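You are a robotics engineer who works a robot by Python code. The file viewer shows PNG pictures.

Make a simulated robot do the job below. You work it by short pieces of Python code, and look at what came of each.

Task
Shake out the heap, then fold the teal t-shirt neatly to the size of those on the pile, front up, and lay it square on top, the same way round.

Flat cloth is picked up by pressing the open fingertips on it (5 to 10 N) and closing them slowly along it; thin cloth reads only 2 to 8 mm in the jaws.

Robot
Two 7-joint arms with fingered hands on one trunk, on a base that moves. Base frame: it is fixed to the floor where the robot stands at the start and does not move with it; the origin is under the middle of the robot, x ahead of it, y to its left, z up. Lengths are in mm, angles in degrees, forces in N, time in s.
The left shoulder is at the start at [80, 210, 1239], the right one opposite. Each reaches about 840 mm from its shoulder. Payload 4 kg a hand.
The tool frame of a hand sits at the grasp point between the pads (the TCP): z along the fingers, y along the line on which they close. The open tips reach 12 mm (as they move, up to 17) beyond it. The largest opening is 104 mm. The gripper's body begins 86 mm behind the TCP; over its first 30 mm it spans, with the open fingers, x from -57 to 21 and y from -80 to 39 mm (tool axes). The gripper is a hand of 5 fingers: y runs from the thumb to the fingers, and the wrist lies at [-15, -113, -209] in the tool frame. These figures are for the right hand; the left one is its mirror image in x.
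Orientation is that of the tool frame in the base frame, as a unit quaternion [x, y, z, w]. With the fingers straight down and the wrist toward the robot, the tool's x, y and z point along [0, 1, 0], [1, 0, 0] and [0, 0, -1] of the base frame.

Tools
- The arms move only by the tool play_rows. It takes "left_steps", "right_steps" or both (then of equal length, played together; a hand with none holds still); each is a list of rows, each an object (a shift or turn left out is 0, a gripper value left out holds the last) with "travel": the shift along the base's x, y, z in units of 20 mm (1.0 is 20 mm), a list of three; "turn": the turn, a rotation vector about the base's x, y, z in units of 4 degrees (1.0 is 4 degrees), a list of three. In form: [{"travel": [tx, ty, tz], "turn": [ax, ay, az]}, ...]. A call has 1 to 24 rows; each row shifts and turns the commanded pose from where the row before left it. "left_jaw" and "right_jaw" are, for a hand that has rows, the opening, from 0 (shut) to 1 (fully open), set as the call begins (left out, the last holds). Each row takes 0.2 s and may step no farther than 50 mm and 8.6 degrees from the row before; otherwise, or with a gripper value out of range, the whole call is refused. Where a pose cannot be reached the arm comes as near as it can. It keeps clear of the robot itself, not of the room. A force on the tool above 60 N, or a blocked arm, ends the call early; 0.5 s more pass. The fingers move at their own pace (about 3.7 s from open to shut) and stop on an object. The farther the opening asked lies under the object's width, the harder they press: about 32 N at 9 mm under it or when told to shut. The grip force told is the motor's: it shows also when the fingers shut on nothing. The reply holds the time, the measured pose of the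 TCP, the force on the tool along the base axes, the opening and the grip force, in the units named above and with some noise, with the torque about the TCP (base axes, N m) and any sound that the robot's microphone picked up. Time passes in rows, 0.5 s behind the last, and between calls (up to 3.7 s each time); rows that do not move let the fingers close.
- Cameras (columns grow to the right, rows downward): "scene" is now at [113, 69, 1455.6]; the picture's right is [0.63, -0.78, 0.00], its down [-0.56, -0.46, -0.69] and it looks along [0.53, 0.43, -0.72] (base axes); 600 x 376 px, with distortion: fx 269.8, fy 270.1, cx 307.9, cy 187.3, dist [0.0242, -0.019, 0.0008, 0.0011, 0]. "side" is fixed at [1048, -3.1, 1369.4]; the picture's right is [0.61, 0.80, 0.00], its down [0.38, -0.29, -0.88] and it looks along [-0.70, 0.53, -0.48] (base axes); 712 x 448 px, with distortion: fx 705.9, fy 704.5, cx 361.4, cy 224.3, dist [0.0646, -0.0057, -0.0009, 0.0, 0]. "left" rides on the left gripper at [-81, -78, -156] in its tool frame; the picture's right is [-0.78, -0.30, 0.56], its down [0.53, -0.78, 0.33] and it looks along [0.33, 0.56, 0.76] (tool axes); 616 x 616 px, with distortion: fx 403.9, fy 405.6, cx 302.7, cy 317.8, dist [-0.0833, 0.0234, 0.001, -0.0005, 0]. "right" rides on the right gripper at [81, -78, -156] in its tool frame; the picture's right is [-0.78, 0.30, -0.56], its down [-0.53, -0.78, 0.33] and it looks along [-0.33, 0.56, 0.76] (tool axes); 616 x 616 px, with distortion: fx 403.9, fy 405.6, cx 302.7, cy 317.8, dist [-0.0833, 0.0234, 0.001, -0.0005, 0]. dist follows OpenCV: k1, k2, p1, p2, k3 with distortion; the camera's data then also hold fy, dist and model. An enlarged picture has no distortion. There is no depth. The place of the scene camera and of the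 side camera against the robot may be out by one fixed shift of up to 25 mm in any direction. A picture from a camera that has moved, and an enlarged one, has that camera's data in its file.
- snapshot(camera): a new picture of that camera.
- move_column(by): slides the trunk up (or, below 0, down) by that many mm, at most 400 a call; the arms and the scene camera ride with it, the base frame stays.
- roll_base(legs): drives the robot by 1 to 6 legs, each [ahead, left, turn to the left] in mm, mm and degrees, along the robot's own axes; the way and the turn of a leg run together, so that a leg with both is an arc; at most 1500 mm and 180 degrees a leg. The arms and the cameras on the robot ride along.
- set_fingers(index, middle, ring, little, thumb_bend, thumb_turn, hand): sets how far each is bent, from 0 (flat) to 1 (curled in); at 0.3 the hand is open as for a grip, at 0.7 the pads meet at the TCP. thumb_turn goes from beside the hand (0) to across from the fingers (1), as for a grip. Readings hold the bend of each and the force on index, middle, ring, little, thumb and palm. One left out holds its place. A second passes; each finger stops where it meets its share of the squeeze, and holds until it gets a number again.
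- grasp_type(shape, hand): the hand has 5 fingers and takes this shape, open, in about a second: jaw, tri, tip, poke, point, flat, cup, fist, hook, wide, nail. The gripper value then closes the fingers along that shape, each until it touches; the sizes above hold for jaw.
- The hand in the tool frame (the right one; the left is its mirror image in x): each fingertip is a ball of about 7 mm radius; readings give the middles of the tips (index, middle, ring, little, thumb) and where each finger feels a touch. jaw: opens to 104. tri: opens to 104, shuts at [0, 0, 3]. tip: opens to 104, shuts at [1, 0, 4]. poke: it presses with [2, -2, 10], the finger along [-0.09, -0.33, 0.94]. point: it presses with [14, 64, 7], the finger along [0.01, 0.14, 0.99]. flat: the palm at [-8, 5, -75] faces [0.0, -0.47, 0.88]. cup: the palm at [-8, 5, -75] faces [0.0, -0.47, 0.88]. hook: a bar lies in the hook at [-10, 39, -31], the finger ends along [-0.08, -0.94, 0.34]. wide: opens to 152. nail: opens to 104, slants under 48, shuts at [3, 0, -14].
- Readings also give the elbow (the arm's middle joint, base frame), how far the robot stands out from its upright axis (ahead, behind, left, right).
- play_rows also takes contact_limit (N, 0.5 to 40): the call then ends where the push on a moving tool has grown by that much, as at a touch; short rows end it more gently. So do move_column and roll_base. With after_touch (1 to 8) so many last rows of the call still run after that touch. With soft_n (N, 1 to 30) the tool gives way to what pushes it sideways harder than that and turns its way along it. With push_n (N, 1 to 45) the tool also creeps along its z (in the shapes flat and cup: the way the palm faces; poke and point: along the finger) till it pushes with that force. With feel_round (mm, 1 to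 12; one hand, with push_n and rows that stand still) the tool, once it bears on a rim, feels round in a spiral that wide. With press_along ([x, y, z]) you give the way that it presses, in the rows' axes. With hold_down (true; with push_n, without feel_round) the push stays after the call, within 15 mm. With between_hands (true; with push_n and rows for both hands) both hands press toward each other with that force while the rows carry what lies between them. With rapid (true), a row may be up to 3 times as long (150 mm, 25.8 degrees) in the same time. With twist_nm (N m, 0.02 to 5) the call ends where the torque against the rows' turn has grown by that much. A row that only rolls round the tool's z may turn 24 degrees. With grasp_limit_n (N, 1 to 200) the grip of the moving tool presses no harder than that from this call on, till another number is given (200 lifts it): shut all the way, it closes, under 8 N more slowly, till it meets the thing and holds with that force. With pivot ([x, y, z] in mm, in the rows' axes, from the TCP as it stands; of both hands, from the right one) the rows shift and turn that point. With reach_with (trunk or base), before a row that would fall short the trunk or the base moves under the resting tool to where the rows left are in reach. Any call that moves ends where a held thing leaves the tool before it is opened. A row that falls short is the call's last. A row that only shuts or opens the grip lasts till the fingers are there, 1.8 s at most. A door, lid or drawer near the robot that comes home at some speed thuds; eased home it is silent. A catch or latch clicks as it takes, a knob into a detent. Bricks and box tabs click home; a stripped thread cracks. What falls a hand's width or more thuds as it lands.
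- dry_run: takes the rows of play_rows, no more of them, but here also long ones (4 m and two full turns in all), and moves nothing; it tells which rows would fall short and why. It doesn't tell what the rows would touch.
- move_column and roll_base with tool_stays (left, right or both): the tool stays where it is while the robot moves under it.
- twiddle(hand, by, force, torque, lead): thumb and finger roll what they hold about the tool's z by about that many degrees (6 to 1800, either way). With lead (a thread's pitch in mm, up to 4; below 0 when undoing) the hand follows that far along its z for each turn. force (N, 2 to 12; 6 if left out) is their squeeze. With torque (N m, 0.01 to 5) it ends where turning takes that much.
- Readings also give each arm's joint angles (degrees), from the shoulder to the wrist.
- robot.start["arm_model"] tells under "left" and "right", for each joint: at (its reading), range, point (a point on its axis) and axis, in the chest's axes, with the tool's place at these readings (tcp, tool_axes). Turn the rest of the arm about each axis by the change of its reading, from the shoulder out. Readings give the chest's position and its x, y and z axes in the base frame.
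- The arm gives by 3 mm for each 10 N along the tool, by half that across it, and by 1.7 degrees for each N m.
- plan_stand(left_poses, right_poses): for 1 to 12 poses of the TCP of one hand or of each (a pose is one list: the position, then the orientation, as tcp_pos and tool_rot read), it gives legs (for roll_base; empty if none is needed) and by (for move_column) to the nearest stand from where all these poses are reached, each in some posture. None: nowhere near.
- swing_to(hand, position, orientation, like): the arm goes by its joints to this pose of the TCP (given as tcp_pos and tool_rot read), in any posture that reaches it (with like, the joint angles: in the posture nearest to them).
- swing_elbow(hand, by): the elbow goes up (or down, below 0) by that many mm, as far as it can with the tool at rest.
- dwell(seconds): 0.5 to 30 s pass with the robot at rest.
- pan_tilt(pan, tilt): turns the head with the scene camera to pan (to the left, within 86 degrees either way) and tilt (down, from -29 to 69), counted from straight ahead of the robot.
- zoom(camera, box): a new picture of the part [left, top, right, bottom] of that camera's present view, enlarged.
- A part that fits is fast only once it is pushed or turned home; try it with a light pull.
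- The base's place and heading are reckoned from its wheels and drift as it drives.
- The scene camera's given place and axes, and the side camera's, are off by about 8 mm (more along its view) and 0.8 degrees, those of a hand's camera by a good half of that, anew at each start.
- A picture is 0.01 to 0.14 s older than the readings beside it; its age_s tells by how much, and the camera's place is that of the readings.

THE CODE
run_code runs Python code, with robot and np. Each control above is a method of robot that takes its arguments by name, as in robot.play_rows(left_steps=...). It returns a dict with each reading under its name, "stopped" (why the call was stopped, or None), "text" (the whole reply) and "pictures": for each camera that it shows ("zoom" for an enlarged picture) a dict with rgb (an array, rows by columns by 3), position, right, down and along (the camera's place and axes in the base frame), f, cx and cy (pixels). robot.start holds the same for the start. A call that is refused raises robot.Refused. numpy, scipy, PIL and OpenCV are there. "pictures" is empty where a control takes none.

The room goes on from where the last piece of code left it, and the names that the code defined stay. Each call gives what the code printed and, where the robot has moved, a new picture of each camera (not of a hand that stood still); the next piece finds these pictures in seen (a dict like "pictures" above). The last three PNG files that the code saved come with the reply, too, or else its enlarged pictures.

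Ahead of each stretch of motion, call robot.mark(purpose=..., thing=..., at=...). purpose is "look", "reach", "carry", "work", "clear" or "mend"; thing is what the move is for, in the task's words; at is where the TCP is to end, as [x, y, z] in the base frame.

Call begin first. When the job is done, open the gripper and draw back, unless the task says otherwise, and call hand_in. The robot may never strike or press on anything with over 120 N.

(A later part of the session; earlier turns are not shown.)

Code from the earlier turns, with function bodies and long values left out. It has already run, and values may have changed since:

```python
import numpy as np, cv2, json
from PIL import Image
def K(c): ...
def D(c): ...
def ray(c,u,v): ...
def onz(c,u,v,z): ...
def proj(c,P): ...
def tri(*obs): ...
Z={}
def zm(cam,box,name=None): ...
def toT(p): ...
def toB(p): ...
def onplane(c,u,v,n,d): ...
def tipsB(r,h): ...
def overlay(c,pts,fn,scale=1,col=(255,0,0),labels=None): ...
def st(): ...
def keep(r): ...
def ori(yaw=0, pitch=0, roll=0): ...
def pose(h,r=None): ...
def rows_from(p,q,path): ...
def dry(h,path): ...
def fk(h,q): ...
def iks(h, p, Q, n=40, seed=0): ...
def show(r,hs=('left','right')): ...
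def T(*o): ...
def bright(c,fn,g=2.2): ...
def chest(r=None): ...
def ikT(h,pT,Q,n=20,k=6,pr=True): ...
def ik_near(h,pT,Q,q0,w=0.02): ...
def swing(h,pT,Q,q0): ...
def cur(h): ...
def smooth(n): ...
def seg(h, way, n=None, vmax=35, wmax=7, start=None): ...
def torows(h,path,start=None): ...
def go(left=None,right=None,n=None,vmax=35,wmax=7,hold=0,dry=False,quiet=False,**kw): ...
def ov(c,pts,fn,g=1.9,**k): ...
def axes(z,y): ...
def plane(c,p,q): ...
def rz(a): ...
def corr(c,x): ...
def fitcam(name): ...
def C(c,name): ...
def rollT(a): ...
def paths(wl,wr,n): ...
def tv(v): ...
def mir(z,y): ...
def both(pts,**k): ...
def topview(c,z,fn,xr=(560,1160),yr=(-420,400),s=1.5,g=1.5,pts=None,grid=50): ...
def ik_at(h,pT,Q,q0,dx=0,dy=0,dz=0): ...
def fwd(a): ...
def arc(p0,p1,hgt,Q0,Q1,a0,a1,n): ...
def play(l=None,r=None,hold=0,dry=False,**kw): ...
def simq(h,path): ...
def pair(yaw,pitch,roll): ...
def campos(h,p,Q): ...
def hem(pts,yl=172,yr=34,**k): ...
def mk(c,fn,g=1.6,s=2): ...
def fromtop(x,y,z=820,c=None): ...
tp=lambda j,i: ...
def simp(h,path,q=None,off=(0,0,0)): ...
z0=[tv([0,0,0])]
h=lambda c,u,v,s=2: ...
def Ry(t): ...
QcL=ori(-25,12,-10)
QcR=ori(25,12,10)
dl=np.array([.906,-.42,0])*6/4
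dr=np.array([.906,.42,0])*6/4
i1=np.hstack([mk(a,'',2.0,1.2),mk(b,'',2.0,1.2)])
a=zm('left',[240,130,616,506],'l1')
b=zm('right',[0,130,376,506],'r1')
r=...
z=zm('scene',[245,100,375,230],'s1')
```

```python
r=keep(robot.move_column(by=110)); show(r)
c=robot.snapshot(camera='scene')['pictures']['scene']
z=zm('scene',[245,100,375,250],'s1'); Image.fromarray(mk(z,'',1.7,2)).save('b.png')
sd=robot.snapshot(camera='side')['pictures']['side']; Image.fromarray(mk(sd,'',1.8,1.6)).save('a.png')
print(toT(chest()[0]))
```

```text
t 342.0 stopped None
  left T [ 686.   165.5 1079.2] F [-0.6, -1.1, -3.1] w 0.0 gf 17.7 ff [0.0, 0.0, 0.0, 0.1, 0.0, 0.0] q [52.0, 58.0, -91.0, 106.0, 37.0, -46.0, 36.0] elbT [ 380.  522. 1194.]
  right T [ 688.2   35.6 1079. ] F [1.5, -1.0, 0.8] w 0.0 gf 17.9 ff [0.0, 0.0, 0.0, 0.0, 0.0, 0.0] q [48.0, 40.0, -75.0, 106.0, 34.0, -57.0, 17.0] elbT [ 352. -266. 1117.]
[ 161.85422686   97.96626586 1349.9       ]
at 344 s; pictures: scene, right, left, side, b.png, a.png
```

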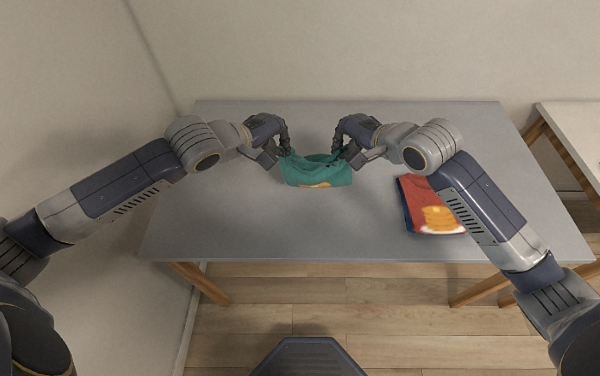

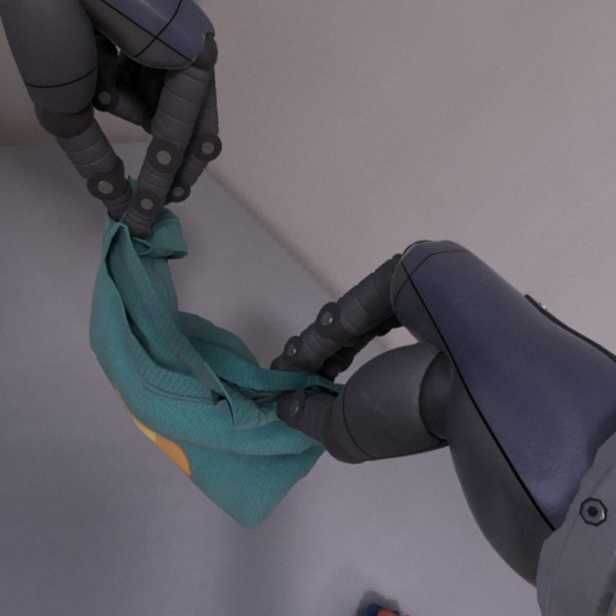

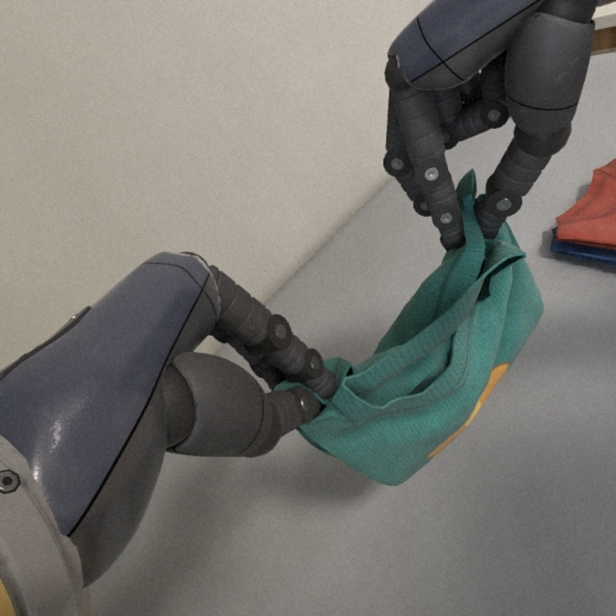

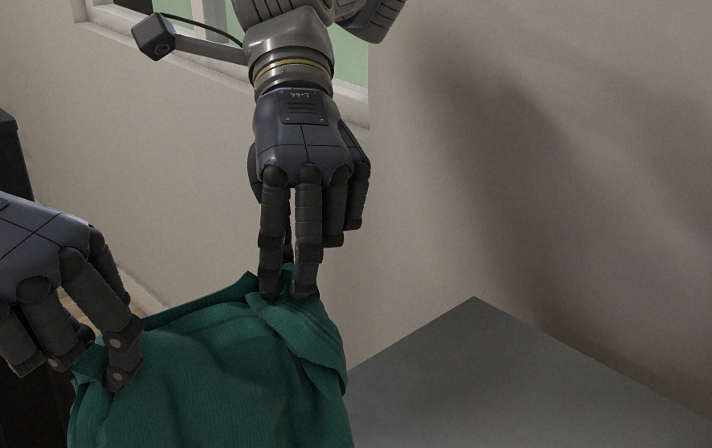

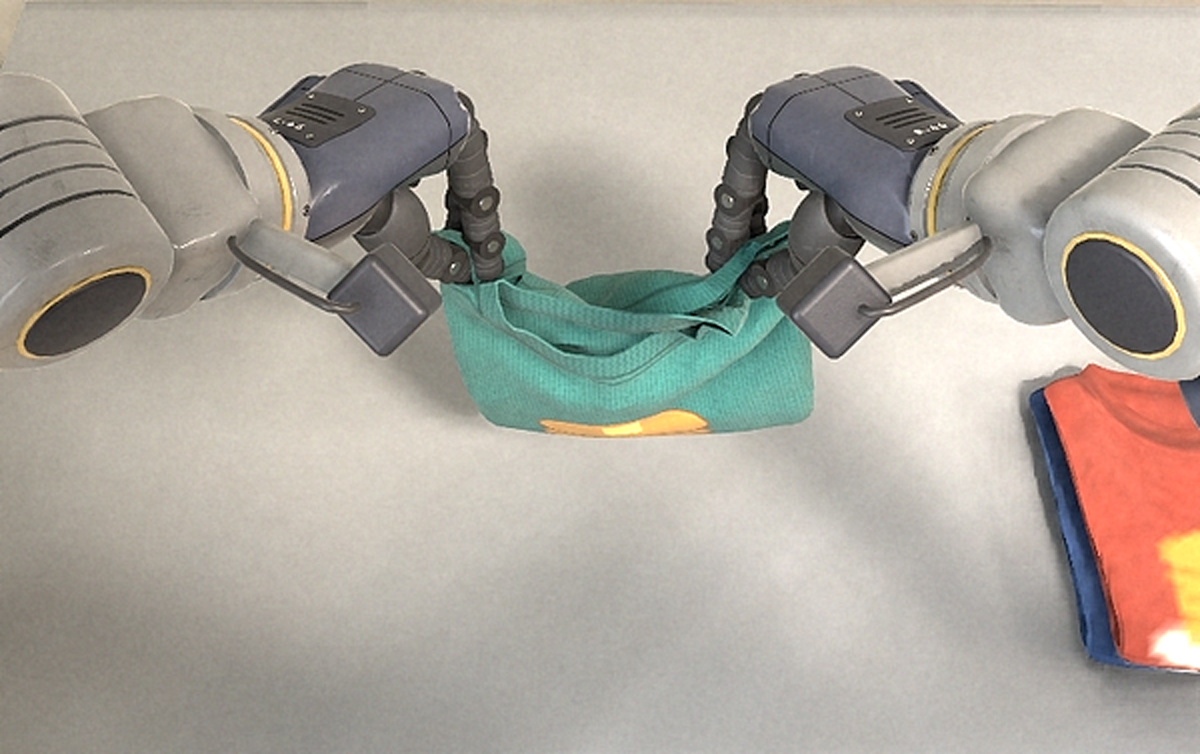

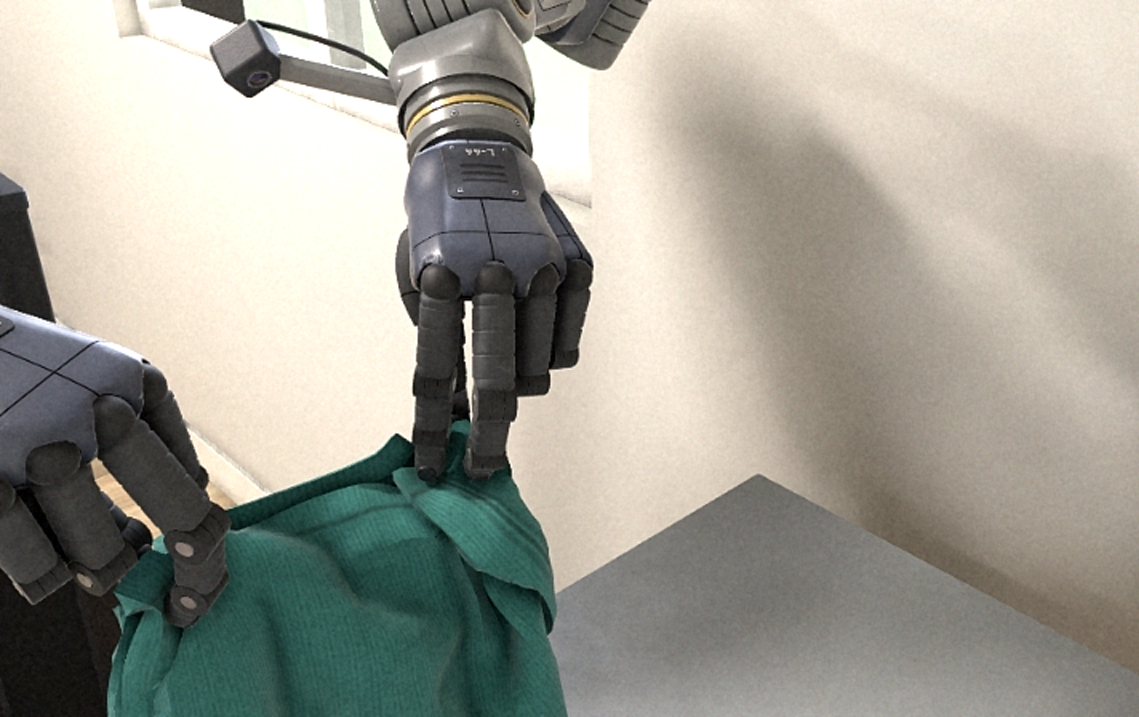

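```python
s1=C(Z['s1'],'scene'); cl=seen['left']; cr=seen['right']; c=C(seen['scene'],'scene')
print('L bottom',T((s1,490/2,425/2),(cl,395,485)), T((cl,395,485),(cr,95,350)))
print('R bottom',T((s1,808/2,418/2),(cr,250,527)), T((cr,250,527),(cl,541,312)))
print([l for l in r['text'].split('\n')][:12])
print({k:v for k,v in r.items() if 'out' in k or 'base' in k})
z=zm('scene',[380,160,600,376],'s2'); Image.fromarray(mk(z,'',1.7,2)).save('b.png')
print('leg foot',toT(onz(c,453,307,0)).round(), 'table corner',toT(onz(c,594,260,800)).round(),'2nd leg',toT(onz(c,503,307,0)).round(),'base front',toT(onz(c,307,338,250)).round())
```

```text
L bottom ([724.6, 166.6, 897.5], [1.8, 1.8]) ([703.5, 167.7, 935.1], [0.6, 0.6])
R bottom ([697.4, -7.8, 947.4], [1.6, 1.6]) ([704.6, -8.2, 934.8], [0.1, 0.1])
['time_s: 342.0', 'left_tcp_pos: [669.0, 224.7, 1079.2]', 'left_tool_rot: [0.816, 0.553, 0.034, 0.162]', 'left_wrist_force: [-0.6, -1.1, -3.1]', 'left_ft_torque: [0.01, -0.16, 0.12]', 'left_grip_width: 0.0', 'left_gripper_force: 17.7', 'left_shape: tri', 'left_bend: [0.7, 0.69, 1.0, 1.0, 0.7, 1.0]', 'left_finger forces: [0.0, 0.0, 0.0, 0.1, 0.0, 0.0]', 'left_fingertips: [[-9.4, 2.2, 3.9], [10.9, 9.2, 2.9], [25.4, -4.1, -65.1], [36.7, -6.5, -69.5], [1.6, -1.9, 2.5]]', 'left_joint angles: [51.6, 58.5, -91.1, 105.8, 37.0, -46.0, 35.9]']
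{'stands out': [580.0, 270.0, 500.0, 440.0]}
leg foot [ 586. -659.    0.] table corner [ 550. -693.  800.] 2nd leg [ 591. -921.   -0.] base front [405. 107. 250.]
at 344 s; pictures: b.png
```

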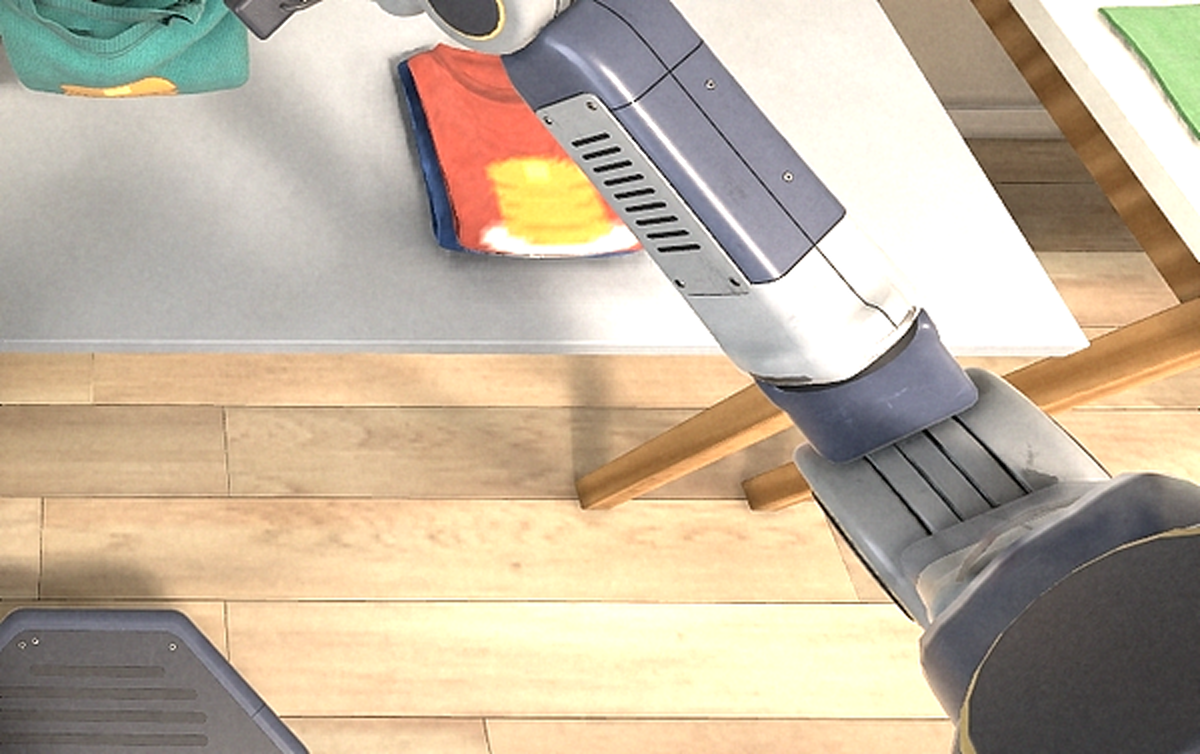

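```python
robot.mark(purpose='carry',thing='teal t-shirt',at=toB([757,-212,1079]).tolist())
r=keep(robot.roll_base(legs=[[70,-378,0]])); show(r); print(toT(chest()[0]), np.degrees(chest()[1].as_euler('zyx'))[0])
z=zm('scene',[235,110,385,280],'s1'); Image.fromarray(mk(z,'',1.5,2)).save('b.png')
topview(C(z,'scene'),822,'c.png',xr=(560,900),yr=(-430,-140),s=3,g=1.3,grid=25)
```

```text
t 347.1 stopped None
  left T [ 755.7 -211.7 1080. ] F [-0.9, -1.8, -2.3] w 0.0 gf 18.4 ff [0.1, 0.0, 0.0, 0.1, 0.0, 0.1] q [52.0, 59.0, -91.0, 106.0, 37.0, -46.0, 36.0] elbT [ 452.  143. 1194.]
  right T [ 757.  -341.6 1080.1] F [1.8, -0.2, 1.9] w 0.0 gf 17.9 ff [0.1, 0.1, 0.0, 0.1, 0.0, 0.0] q [48.0, 40.0, -75.0, 106.0, 34.0, -57.0, 18.0] elbT [ 420. -644. 1117.]
[ 231.19850122 -276.30168844 1349.8       ] 4.968417349151039
at 348 s; pictures: scene, right, left, side, b.png, c.png
```

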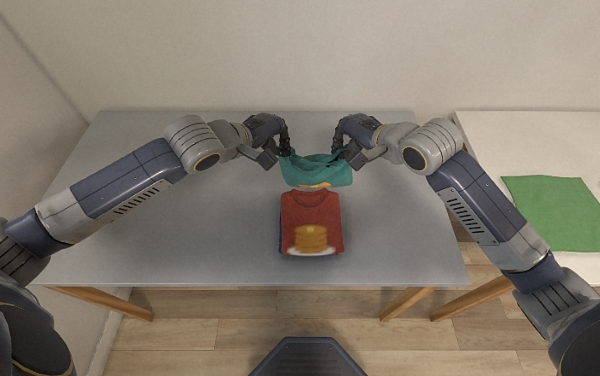

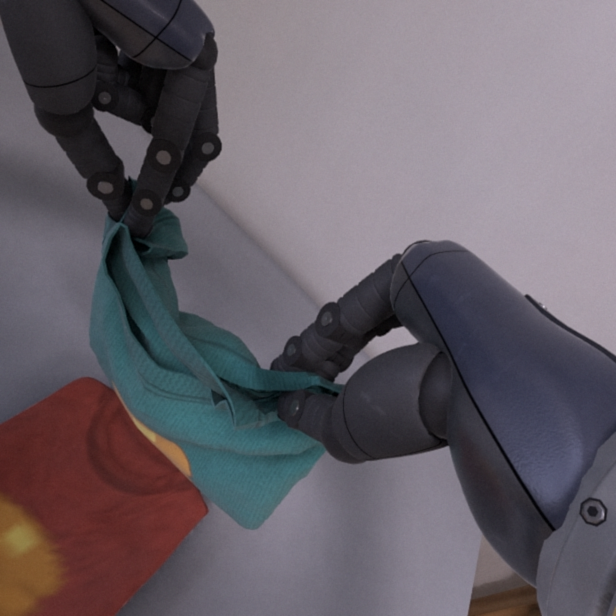

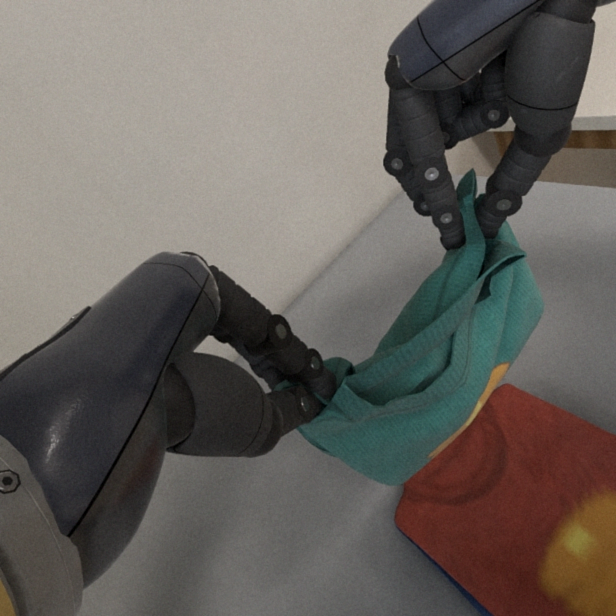

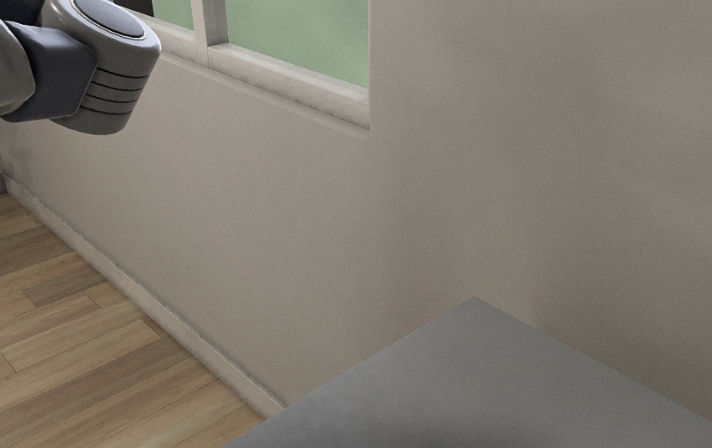

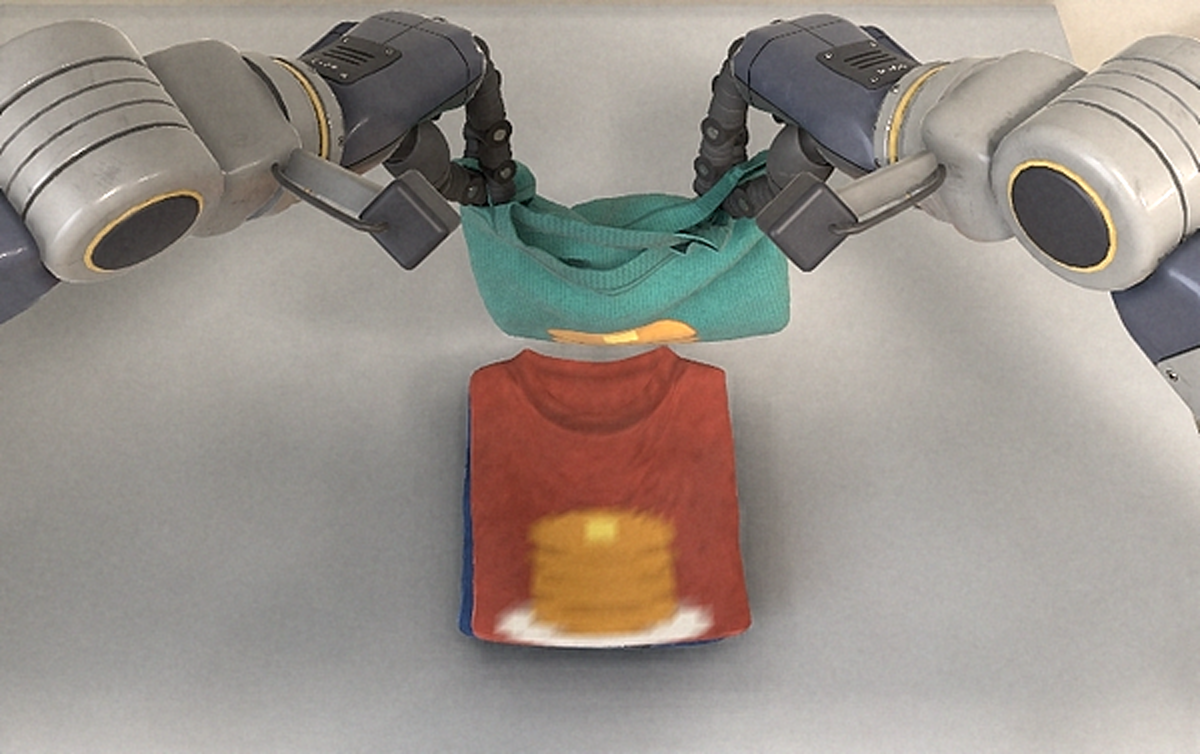

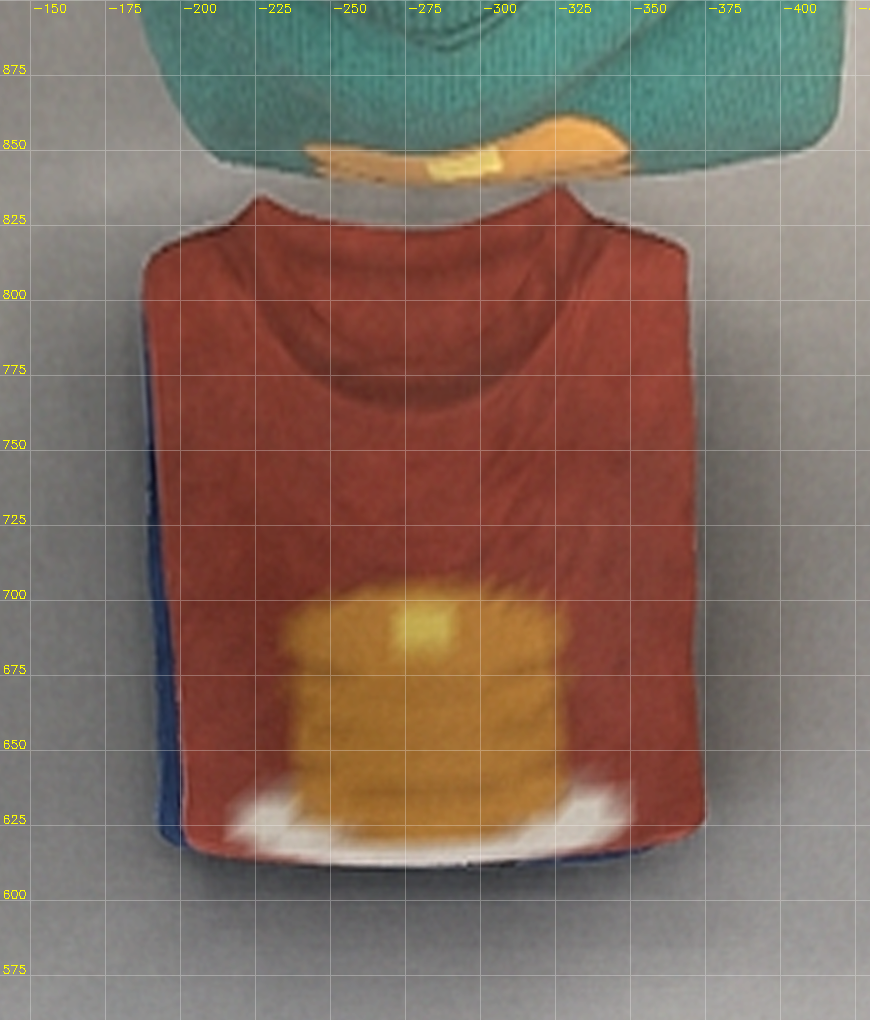

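```python
cl=seen['left']; cr=seen['right']
print('pile far L',T((cl,397,520),(cr,92,378)),'far R',T((cl,508,385),(cr,205,508)))
LL=[([680,-200,1062],ori(-18,14,-16)),([602,-196,1030],ori(-12,10,-21))]
RR=[([680,-336,1062],ori(18,14,16)),([602,-338,1030],ori(12,10,21))]
L2=[([612,-196,1000],ori(-12,8,-21)),([680,-199,988],ori(-8,0,-24)),([732,-202,958],ori(-3,-8,-26)),([770,-205,912],ori(0,-15,-27)),([788,-207,872],ori(3,-20,-28)),([794,-208,852],ori(4,-22,-28))]
R2=[([612,-338,1000],ori(12,8,21)),([680,-341,988],ori(8,0,24)),([733,-344,958],ori(3,-8,26)),([772,-347,912],ori(0,-15,27)),([791,-349,872],ori(-3,-20,28)),([797,-350,852],ori(-4,-22,28))]
for l,r_ in zip(LL+L2,RR+R2): print(campos('left',*l).round(),campos('right',*r_).round())
q=simp('left',LL+L2); q=simp('right',RR+R2)
go(left=LL+L2,right=RR+R2,n=22,dry=True)
```

```text
pile far L ([809.0, -189.4, 828.4], [2.3, 2.3]) far R ([809.1, -360.7, 831.7], [1.0, 1.0])
[ 558. -197. 1210.] [ 558. -339. 1210.]
[ 493. -193. 1188.] [ 493. -341. 1188.]
[ 509. -194. 1162.] [ 509. -340. 1162.]
[ 601. -199. 1163.] [ 601. -341. 1163.]
[ 679. -204. 1143.] [ 680. -342. 1143.]
[ 740. -206. 1102.] [ 742. -346. 1102.]
[ 775. -206. 1064.] [ 778. -350. 1064.]
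[ 787. -207. 1044.] [ 790. -351. 1044.]
   left [ 680 -200 1062] [68.0, 51.0, -101.0, 118.0, 32.0, -49.0, 43.0] 0.0 [ 381.  157. 1165.]
   left [ 602 -196 1030] [87.0, 48.0, -124.0, 128.0, 19.0, -47.0, 52.0] 0.1 [ 304.  162. 1157.]
   left [ 612 -196 1000] [85.0, 47.0, -124.0, 122.0, 20.0, -44.0, 51.0] 0.0 [ 312.  157. 1152.]
   left [ 680 -199  988] [64.0, 50.0, -105.0, 107.0, 36.0, -48.0, 53.0] 0.1 [ 393.  149. 1159.]
   left [ 732 -202  958] [51.0, 52.0, -96.0, 90.0, 47.0, -48.0, 53.0] 0.0 [ 445.  126. 1165.]
   left [ 770 -205  912] [39.0, 52.0, -91.0, 72.0, 57.0, -46.0, 48.0] 0.0 [ 481.   95. 1165.]
   left [ 788 -207  872] [31.0, 51.0, -87.0, 57.0, 65.0, -44.0, 42.0] 0.0 [ 498.   67. 1159.]
   left [ 794 -208  852] [26.0, 50.0, -85.0, 50.0, 68.0, -43.0, 39.0] 0.0 [ 506.   51. 1156.]
   right [ 680 -336 1062] [65.0, 28.0, -89.0, 118.0, 27.0, -62.0, 23.0] 0.1 [ 349. -623. 1084.]
   right [ 602 -338 1030] [91.0, 36.0, -125.0, 127.0, 16.0, -53.0, 44.0] 0.1 [ 290. -674. 1114.]
   right [ 612 -338 1000] [89.0, 35.0, -125.0, 121.0, 18.0, -50.0, 42.0] 0.0 [ 295. -670. 1110.]
   right [ 680 -341  988] [107.0, -11.0, -107.0, 107.0, 16.0, -75.0, -2.0] 0.3 [ 305. -436. 1054.]
   right [ 733 -344  958] [107.0, -34.0, -90.0, 96.0, -2.0, -70.0, -16.0] 27.0 [ 339. -322. 1102.]
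   right [ 772 -347  912] [107.0, -32.0, -90.0, 88.0, -4.0, -59.0, -8.0] 60.0 [ 337. -329. 1097.]
   right [ 791 -349  872] [107.0, -30.0, -90.0, 82.0, -3.0, -52.0, -2.0] 80.2 [ 334. -340. 1090.]
   right [ 797 -350  852] [107.0, -29.0, -90.0, 79.0, -3.0, -49.0, 0.0] 88.7 [ 332. -345. 1087.]
['every row is in reach']
at 348 s; pictures: scene, side
```

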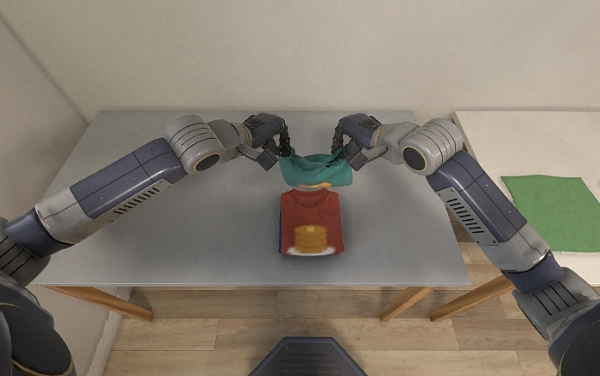

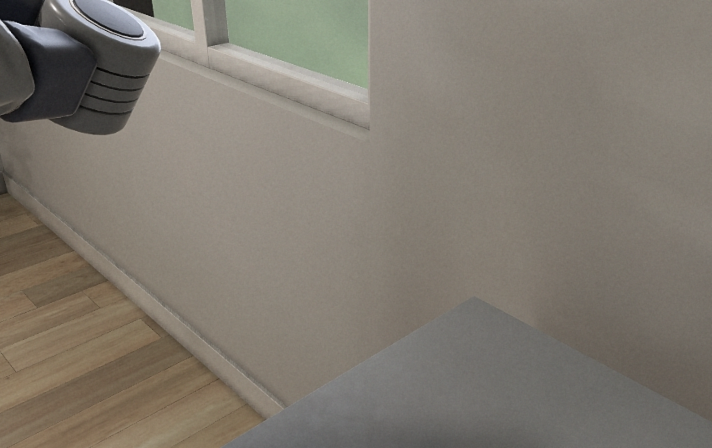

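```python
robot.mark(purpose='carry',thing='teal t-shirt',at=toB([606,-196,1030]).tolist())
LL[-1]=([606,-196,1030],LL[-1][1]); RR[-1]=([606,-338,1030],RR[-1][1])
r=go(left=LL,right=RR,n=10,hold=3)
print(r['left_fingertips'],r['right_fingertips'])
z=zm('scene',[235,140,385,290],'s1'); Image.fromarray(mk(z,'',1.6,2)).save('b.png')
a=zm('left',[220,200,616,616],'l1'); b=zm('right',[0,200,396,616],'r1')
Image.fromarray(np.hstack([mk(a,'',2.0,1.4),mk(b,'',2.0,1.4)])).save('a.png')
```

```text
t 350.6 stopped None
  left T [ 606.8 -198.8 1029.9] F [0.4, -1.0, 1.1] w 0.0 gf 18.1 ff [0.0, 0.0, 0.0, 0.1, 0.1, 0.0] q [88.0, 45.0, -123.0, 127.0, 20.0, -49.0, 48.0] elbT [ 298.  149. 1145.]
  right T [ 606.3 -340.6 1029.7] F [-1.7, -2.0, 0.2] w 0.0 gf 17.5 ff [0.0, 0.1, 0.1, 0.0, 0.1, 0.0] q [94.0, 33.0, -125.0, 127.0, 18.0, -55.0, 38.0] elbT [ 280. -660. 1104.]
[[-9.4, 2.2, 3.9], [10.9, 9.2, 2.9], [25.4, -4.1, -65.1], [36.7, -6.5, -69.5], [1.6, -1.9, 2.5]] [[10.1, 4.5, 5.3], [-8.8, 9.4, 2.7], [-25.3, -4.0, -65.4], [-37.3, -6.1, -70.4], [0.4, -7.8, 3.2]]
at 351 s; pictures: scene, right, left, side, b.png, a.png
```

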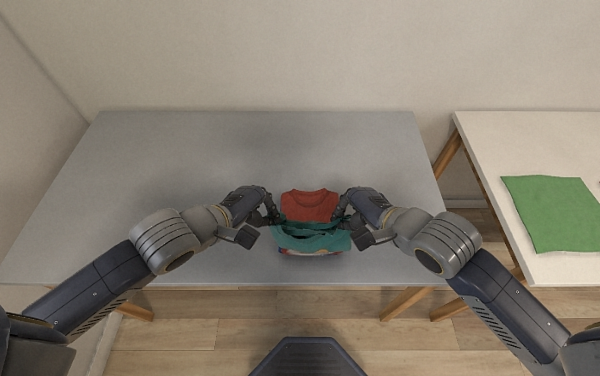

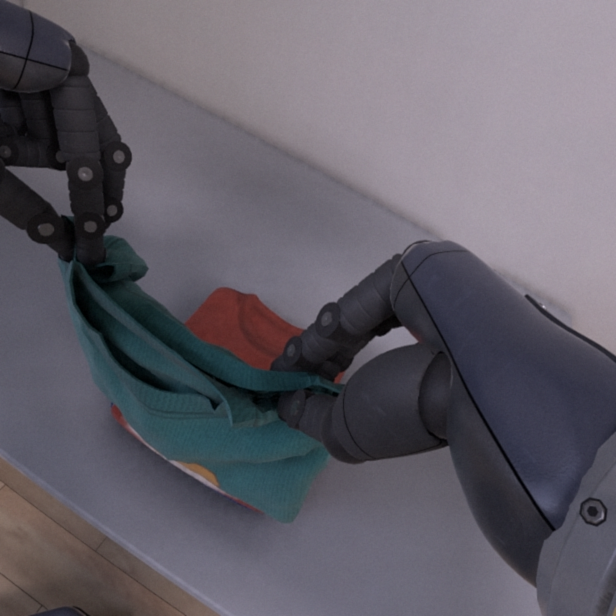

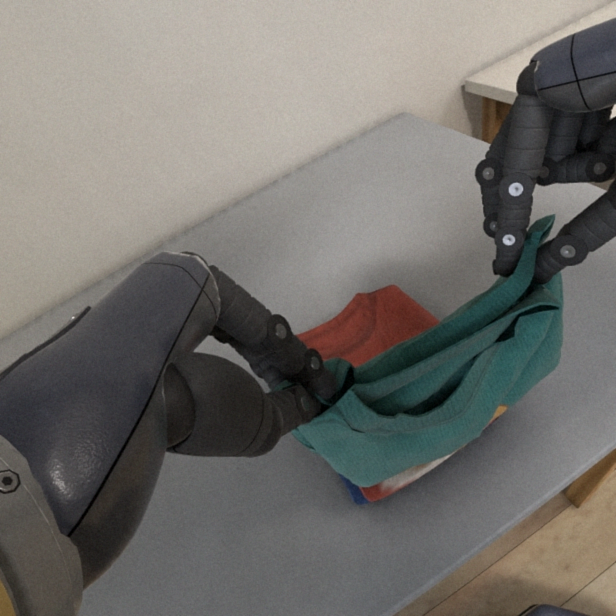

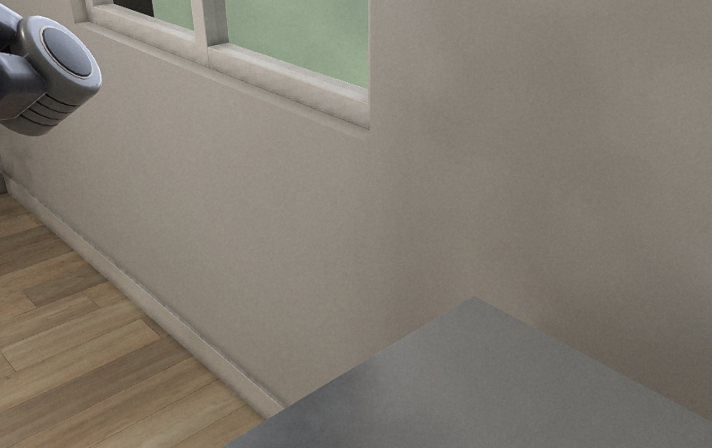

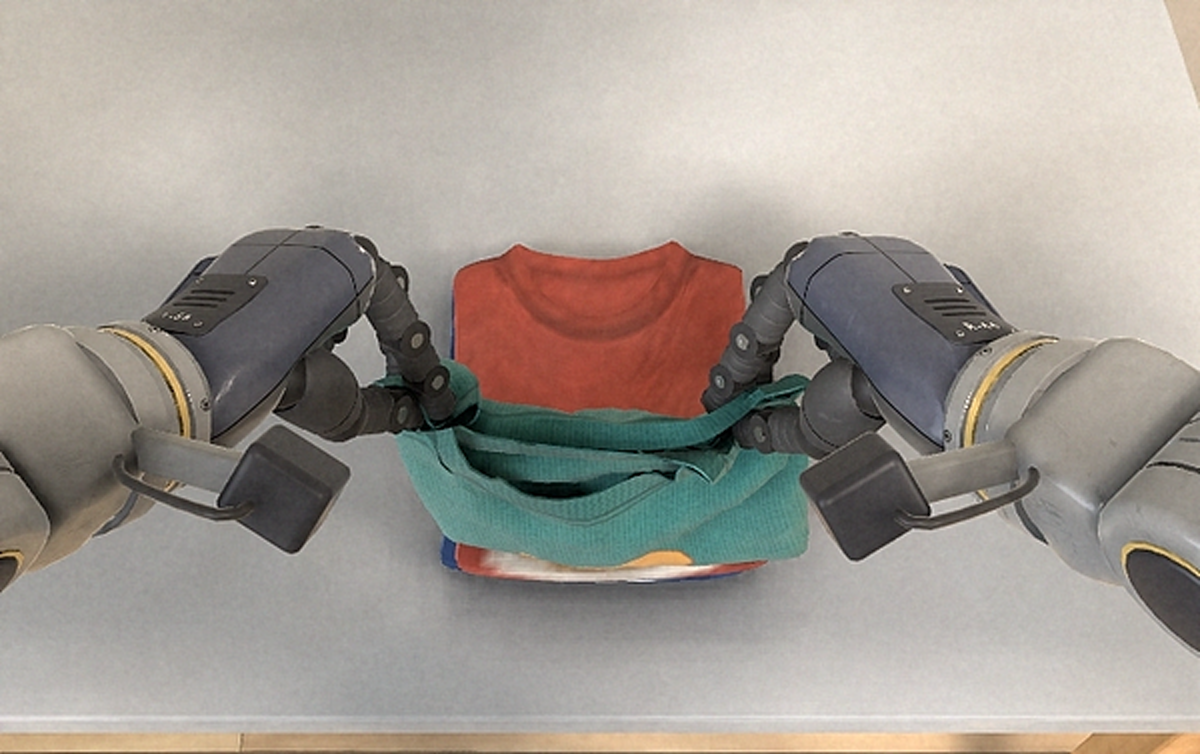

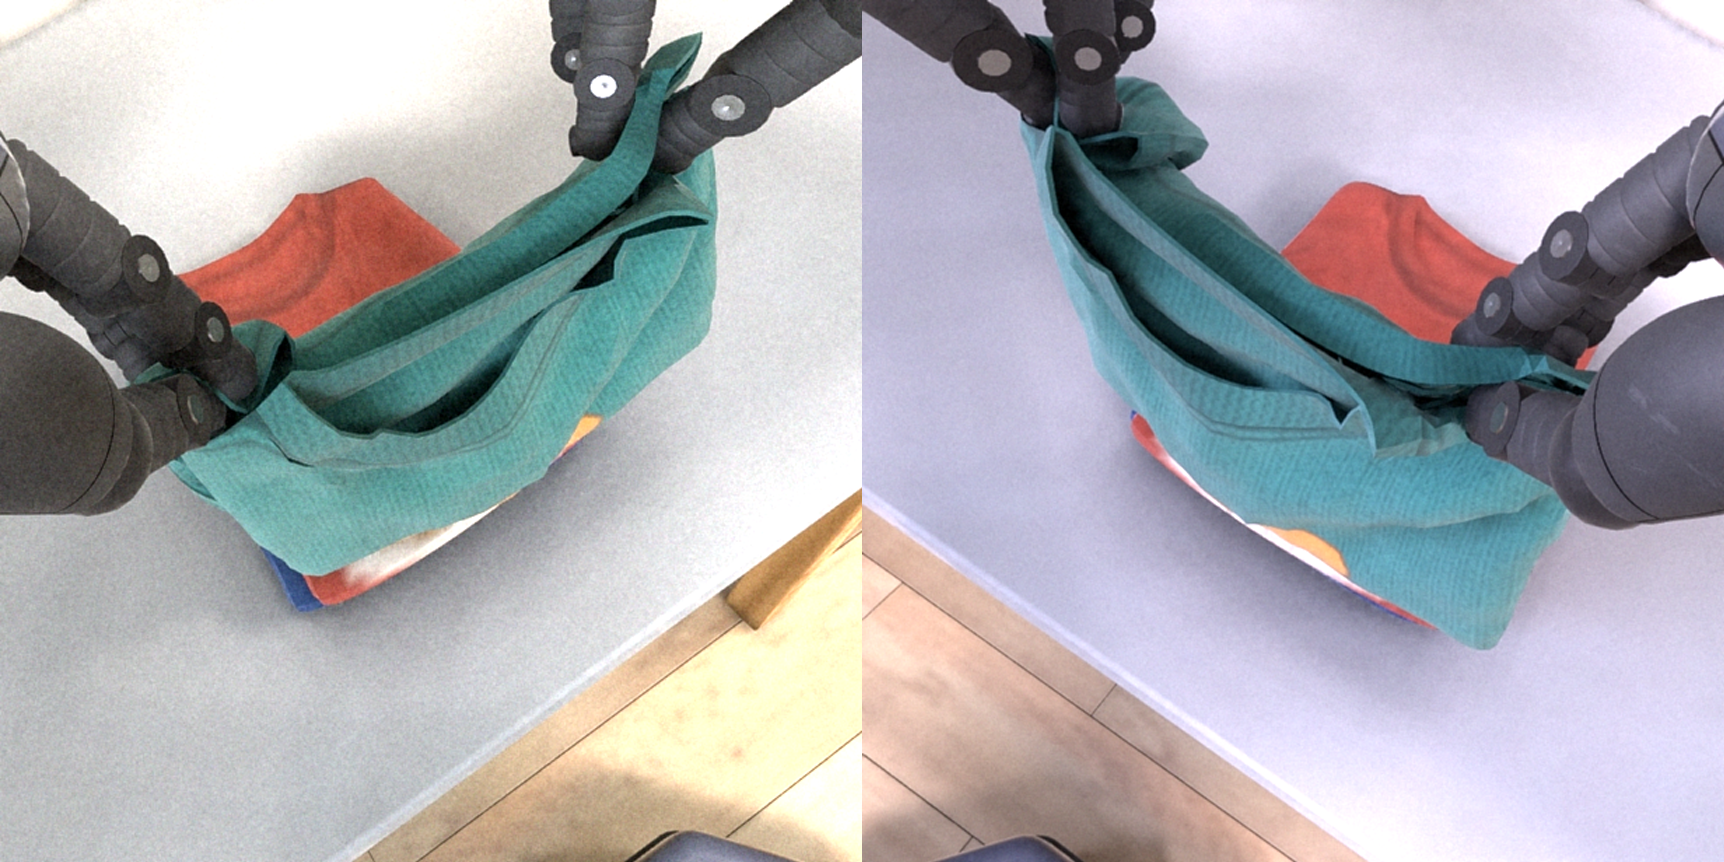

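```python
s1=C(Z['s1'],'scene'); cl=seen['left']; cr=seen['right']
print('R bottom',T((cr,291,522),(cl,560,362)),T((cr,291,522),(s1,803/2,553/2)))
print('L bottom',T((cl,363,487),(cr,98,385)),T((cl,363,487),(s1,462/2,542/2)))
print('R collar tip',T((cl,555,307),(cr,229,407)))
print('front neck',T((cl,420,414),(s1,565/2,497/2)))
print('pile near L',T((cl,372,501),(cr,112,410)))
```

```text
R bottom ([600.3, -380.8, 890.8], [1.1, 1.1]) ([604.3, -382.3, 881.8], [0.4, 0.4])
L bottom ([606.9, -201.2, 887.5], [0.0, 0.0]) ([632.8, -202.8, 818.6], [1.5, 1.5])
R collar tip ([577.2, -317.4, 1028.6], [2.5, 2.5])
front neck ([617.7, -262.4, 915.9], [0.4, 0.4])
pile near L ([614.1, -202.2, 832.0], [1.6, 1.6])
at 351 s; pictures: none, as the robot has not moved
```

```python
robot.mark(purpose='carry',thing='teal t-shirt (onto the pile)',at=toB([790,-208,853]).tolist())
L2=[([599,-195,1000],ori(-12,9,-21)),([603,-195,982],ori(-12,8,-21)),([645,-197,968],ori(-9,3,-23)),([700,-200,948],ori(-5,-5,-25))]
R2=[([600,-337,1000],ori(12,9,21)),([604,-337,982],ori(12,8,21)),([647,-339,968],ori(9,3,23)),([703,-342,948],ori(5,-5,25))]
r=go(left=L2,right=R2,n=10,hold=1)
z=zm('scene',[245,150,375,280],'s1'); Image.fromarray(mk(z,'',1.6,2)).save('b.png')
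topview(C(z,'scene'),835,'c.png',xr=(560,900),yr=(-430,-140),s=3,g=1.5,grid=25)
```

```text
t 354.1 stopped None
  left T [ 699.1 -199.8  948.3] F [-0.6, -1.7, -0.3] w 0.0 gf 18.1 ff [0.0, 0.0, 0.0, 0.1, 0.0, 0.0] q [61.0, 42.0, -99.0, 97.0, 38.0, -50.0, 46.0] elbT [ 389.  114. 1127.]
  right T [ 702.3 -342.6  948.5] F [-0.8, 0.3, 1.8] w 0.0 gf 18.0 ff [0.0, 0.0, 0.0, 0.1, 0.0, 0.0] q [57.0, 36.0, -93.0, 97.0, 34.0, -54.0, 44.0] elbT [ 386. -649. 1107.]
at 354 s; pictures: scene, right, left, side, b.png, c.png
```

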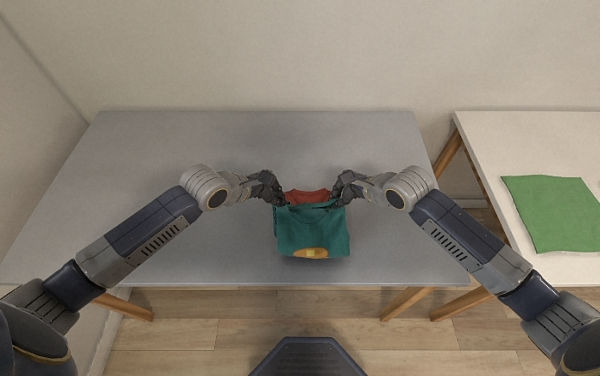

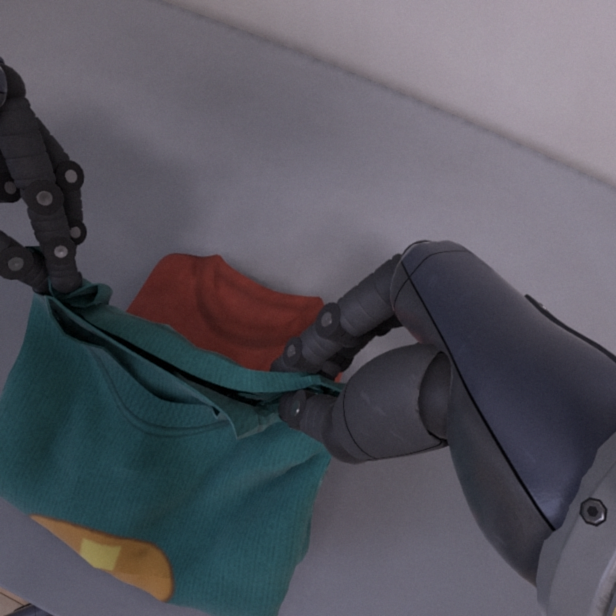

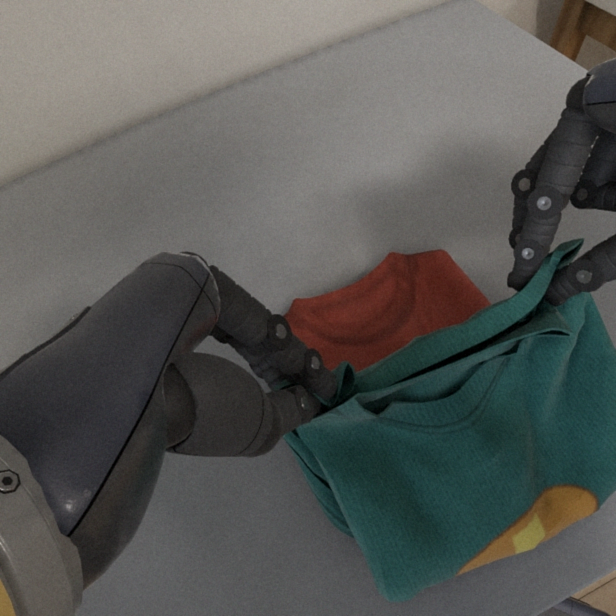

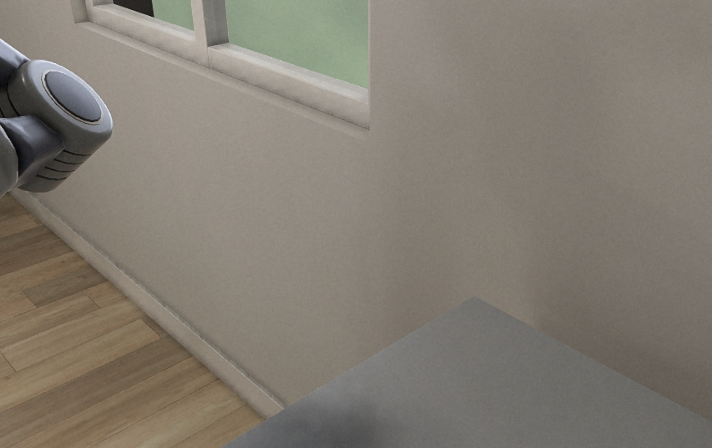

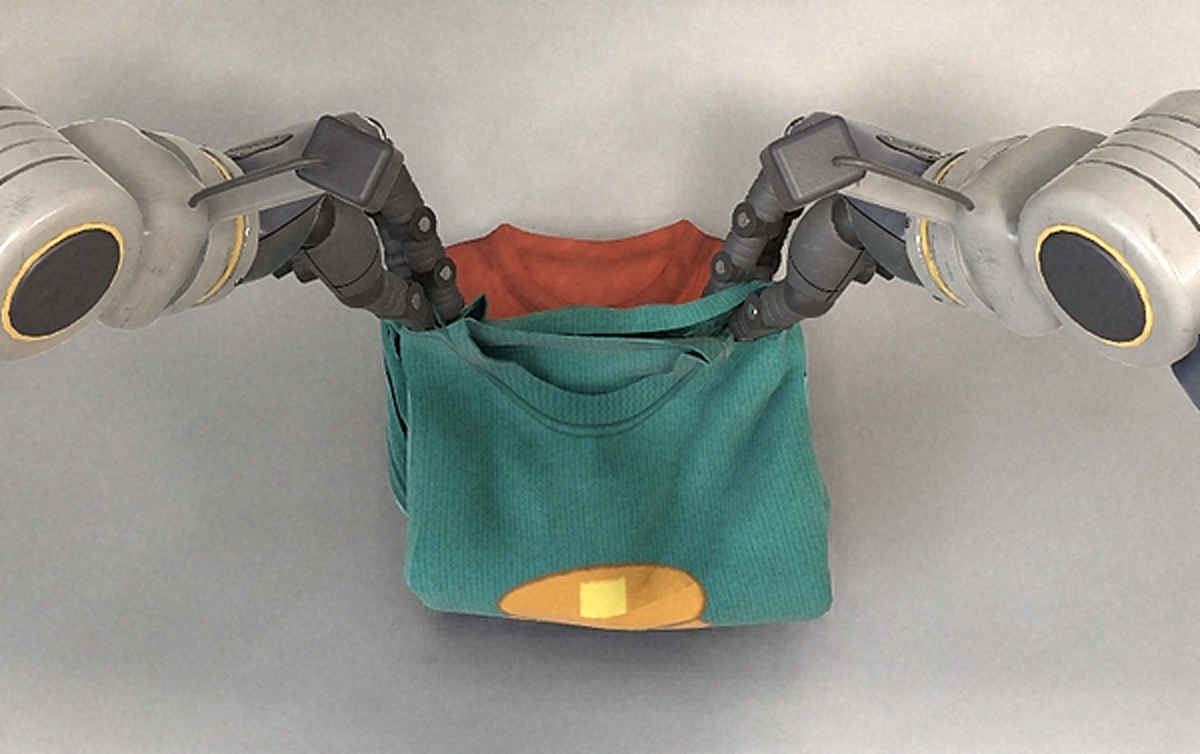

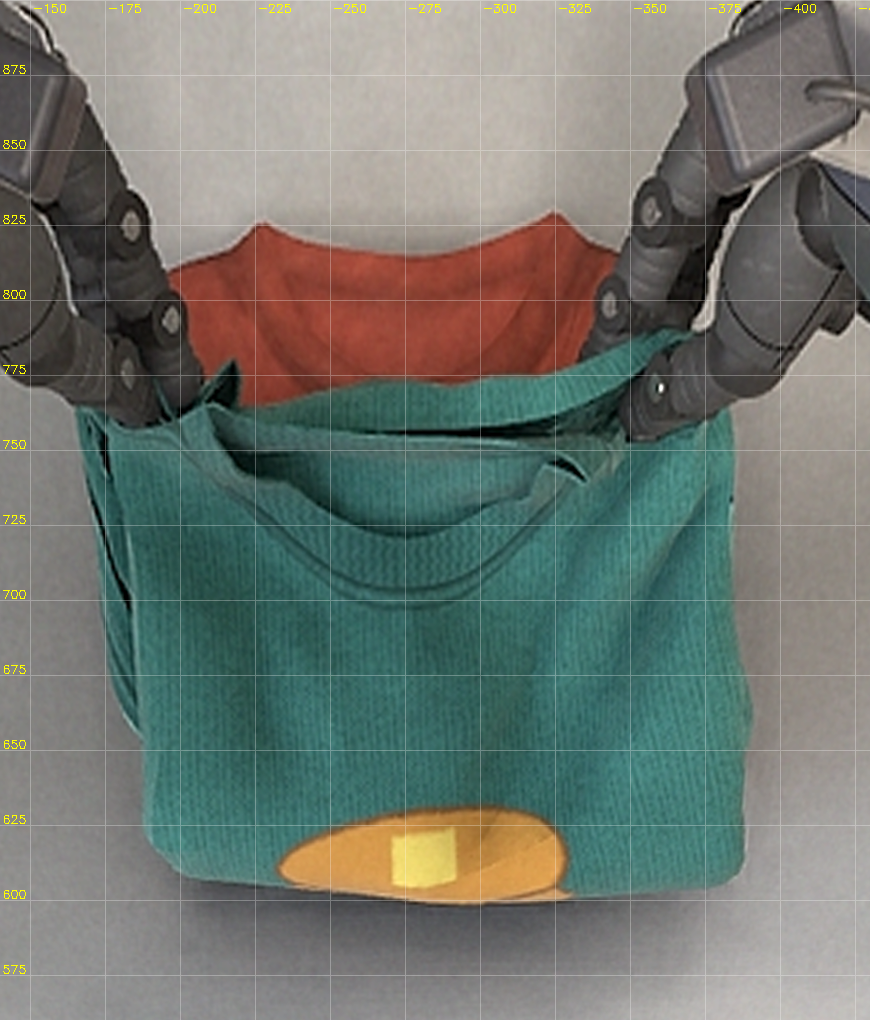

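```python
L3=[([746,-203,917],ori(-1,-12,-26)),([776,-206,884],ori(2,-18,-27)),([788,-207,866],ori(4,-22,-28))]
R3=[([749,-345,917],ori(1,-12,26)),([779,-347,884],ori(-2,-18,27)),([791,-348,866],ori(-4,-22,28))]
r=go(left=L3,right=R3,n=9,hold=1)
z=zm('scene',[245,150,375,280],'s1'); Image.fromarray(mk(z,'',1.6,2)).save('b.png')
topview(C(z,'scene'),845,'c.png',xr=(560,900),yr=(-430,-140),s=3,g=1.5,grid=25)
```

```text
t 356.7 stopped None
  left T [ 788.  -207.6  866.2] F [-1.8, -0.8, 0.0] w 0.0 gf 17.9 ff [0.0, 0.0, 0.0, 0.1, 0.1, 0.0] q [29.0, 47.0, -80.0, 56.0, 61.0, -48.0, 41.0] elbT [ 489.   54. 1143.]
  right T [ 791.4 -347.8  865.8] F [-0.5, 1.5, 2.2] w 0.0 gf 17.7 ff [0.1, 0.0, 0.0, 0.0, 0.0, 0.0] q [27.0, 46.0, -75.0, 54.0, 58.0, -49.0, 39.0] elbT [ 486. -604. 1136.]
at 358 s; pictures: scene, right, left, side, b.png, c.png
```

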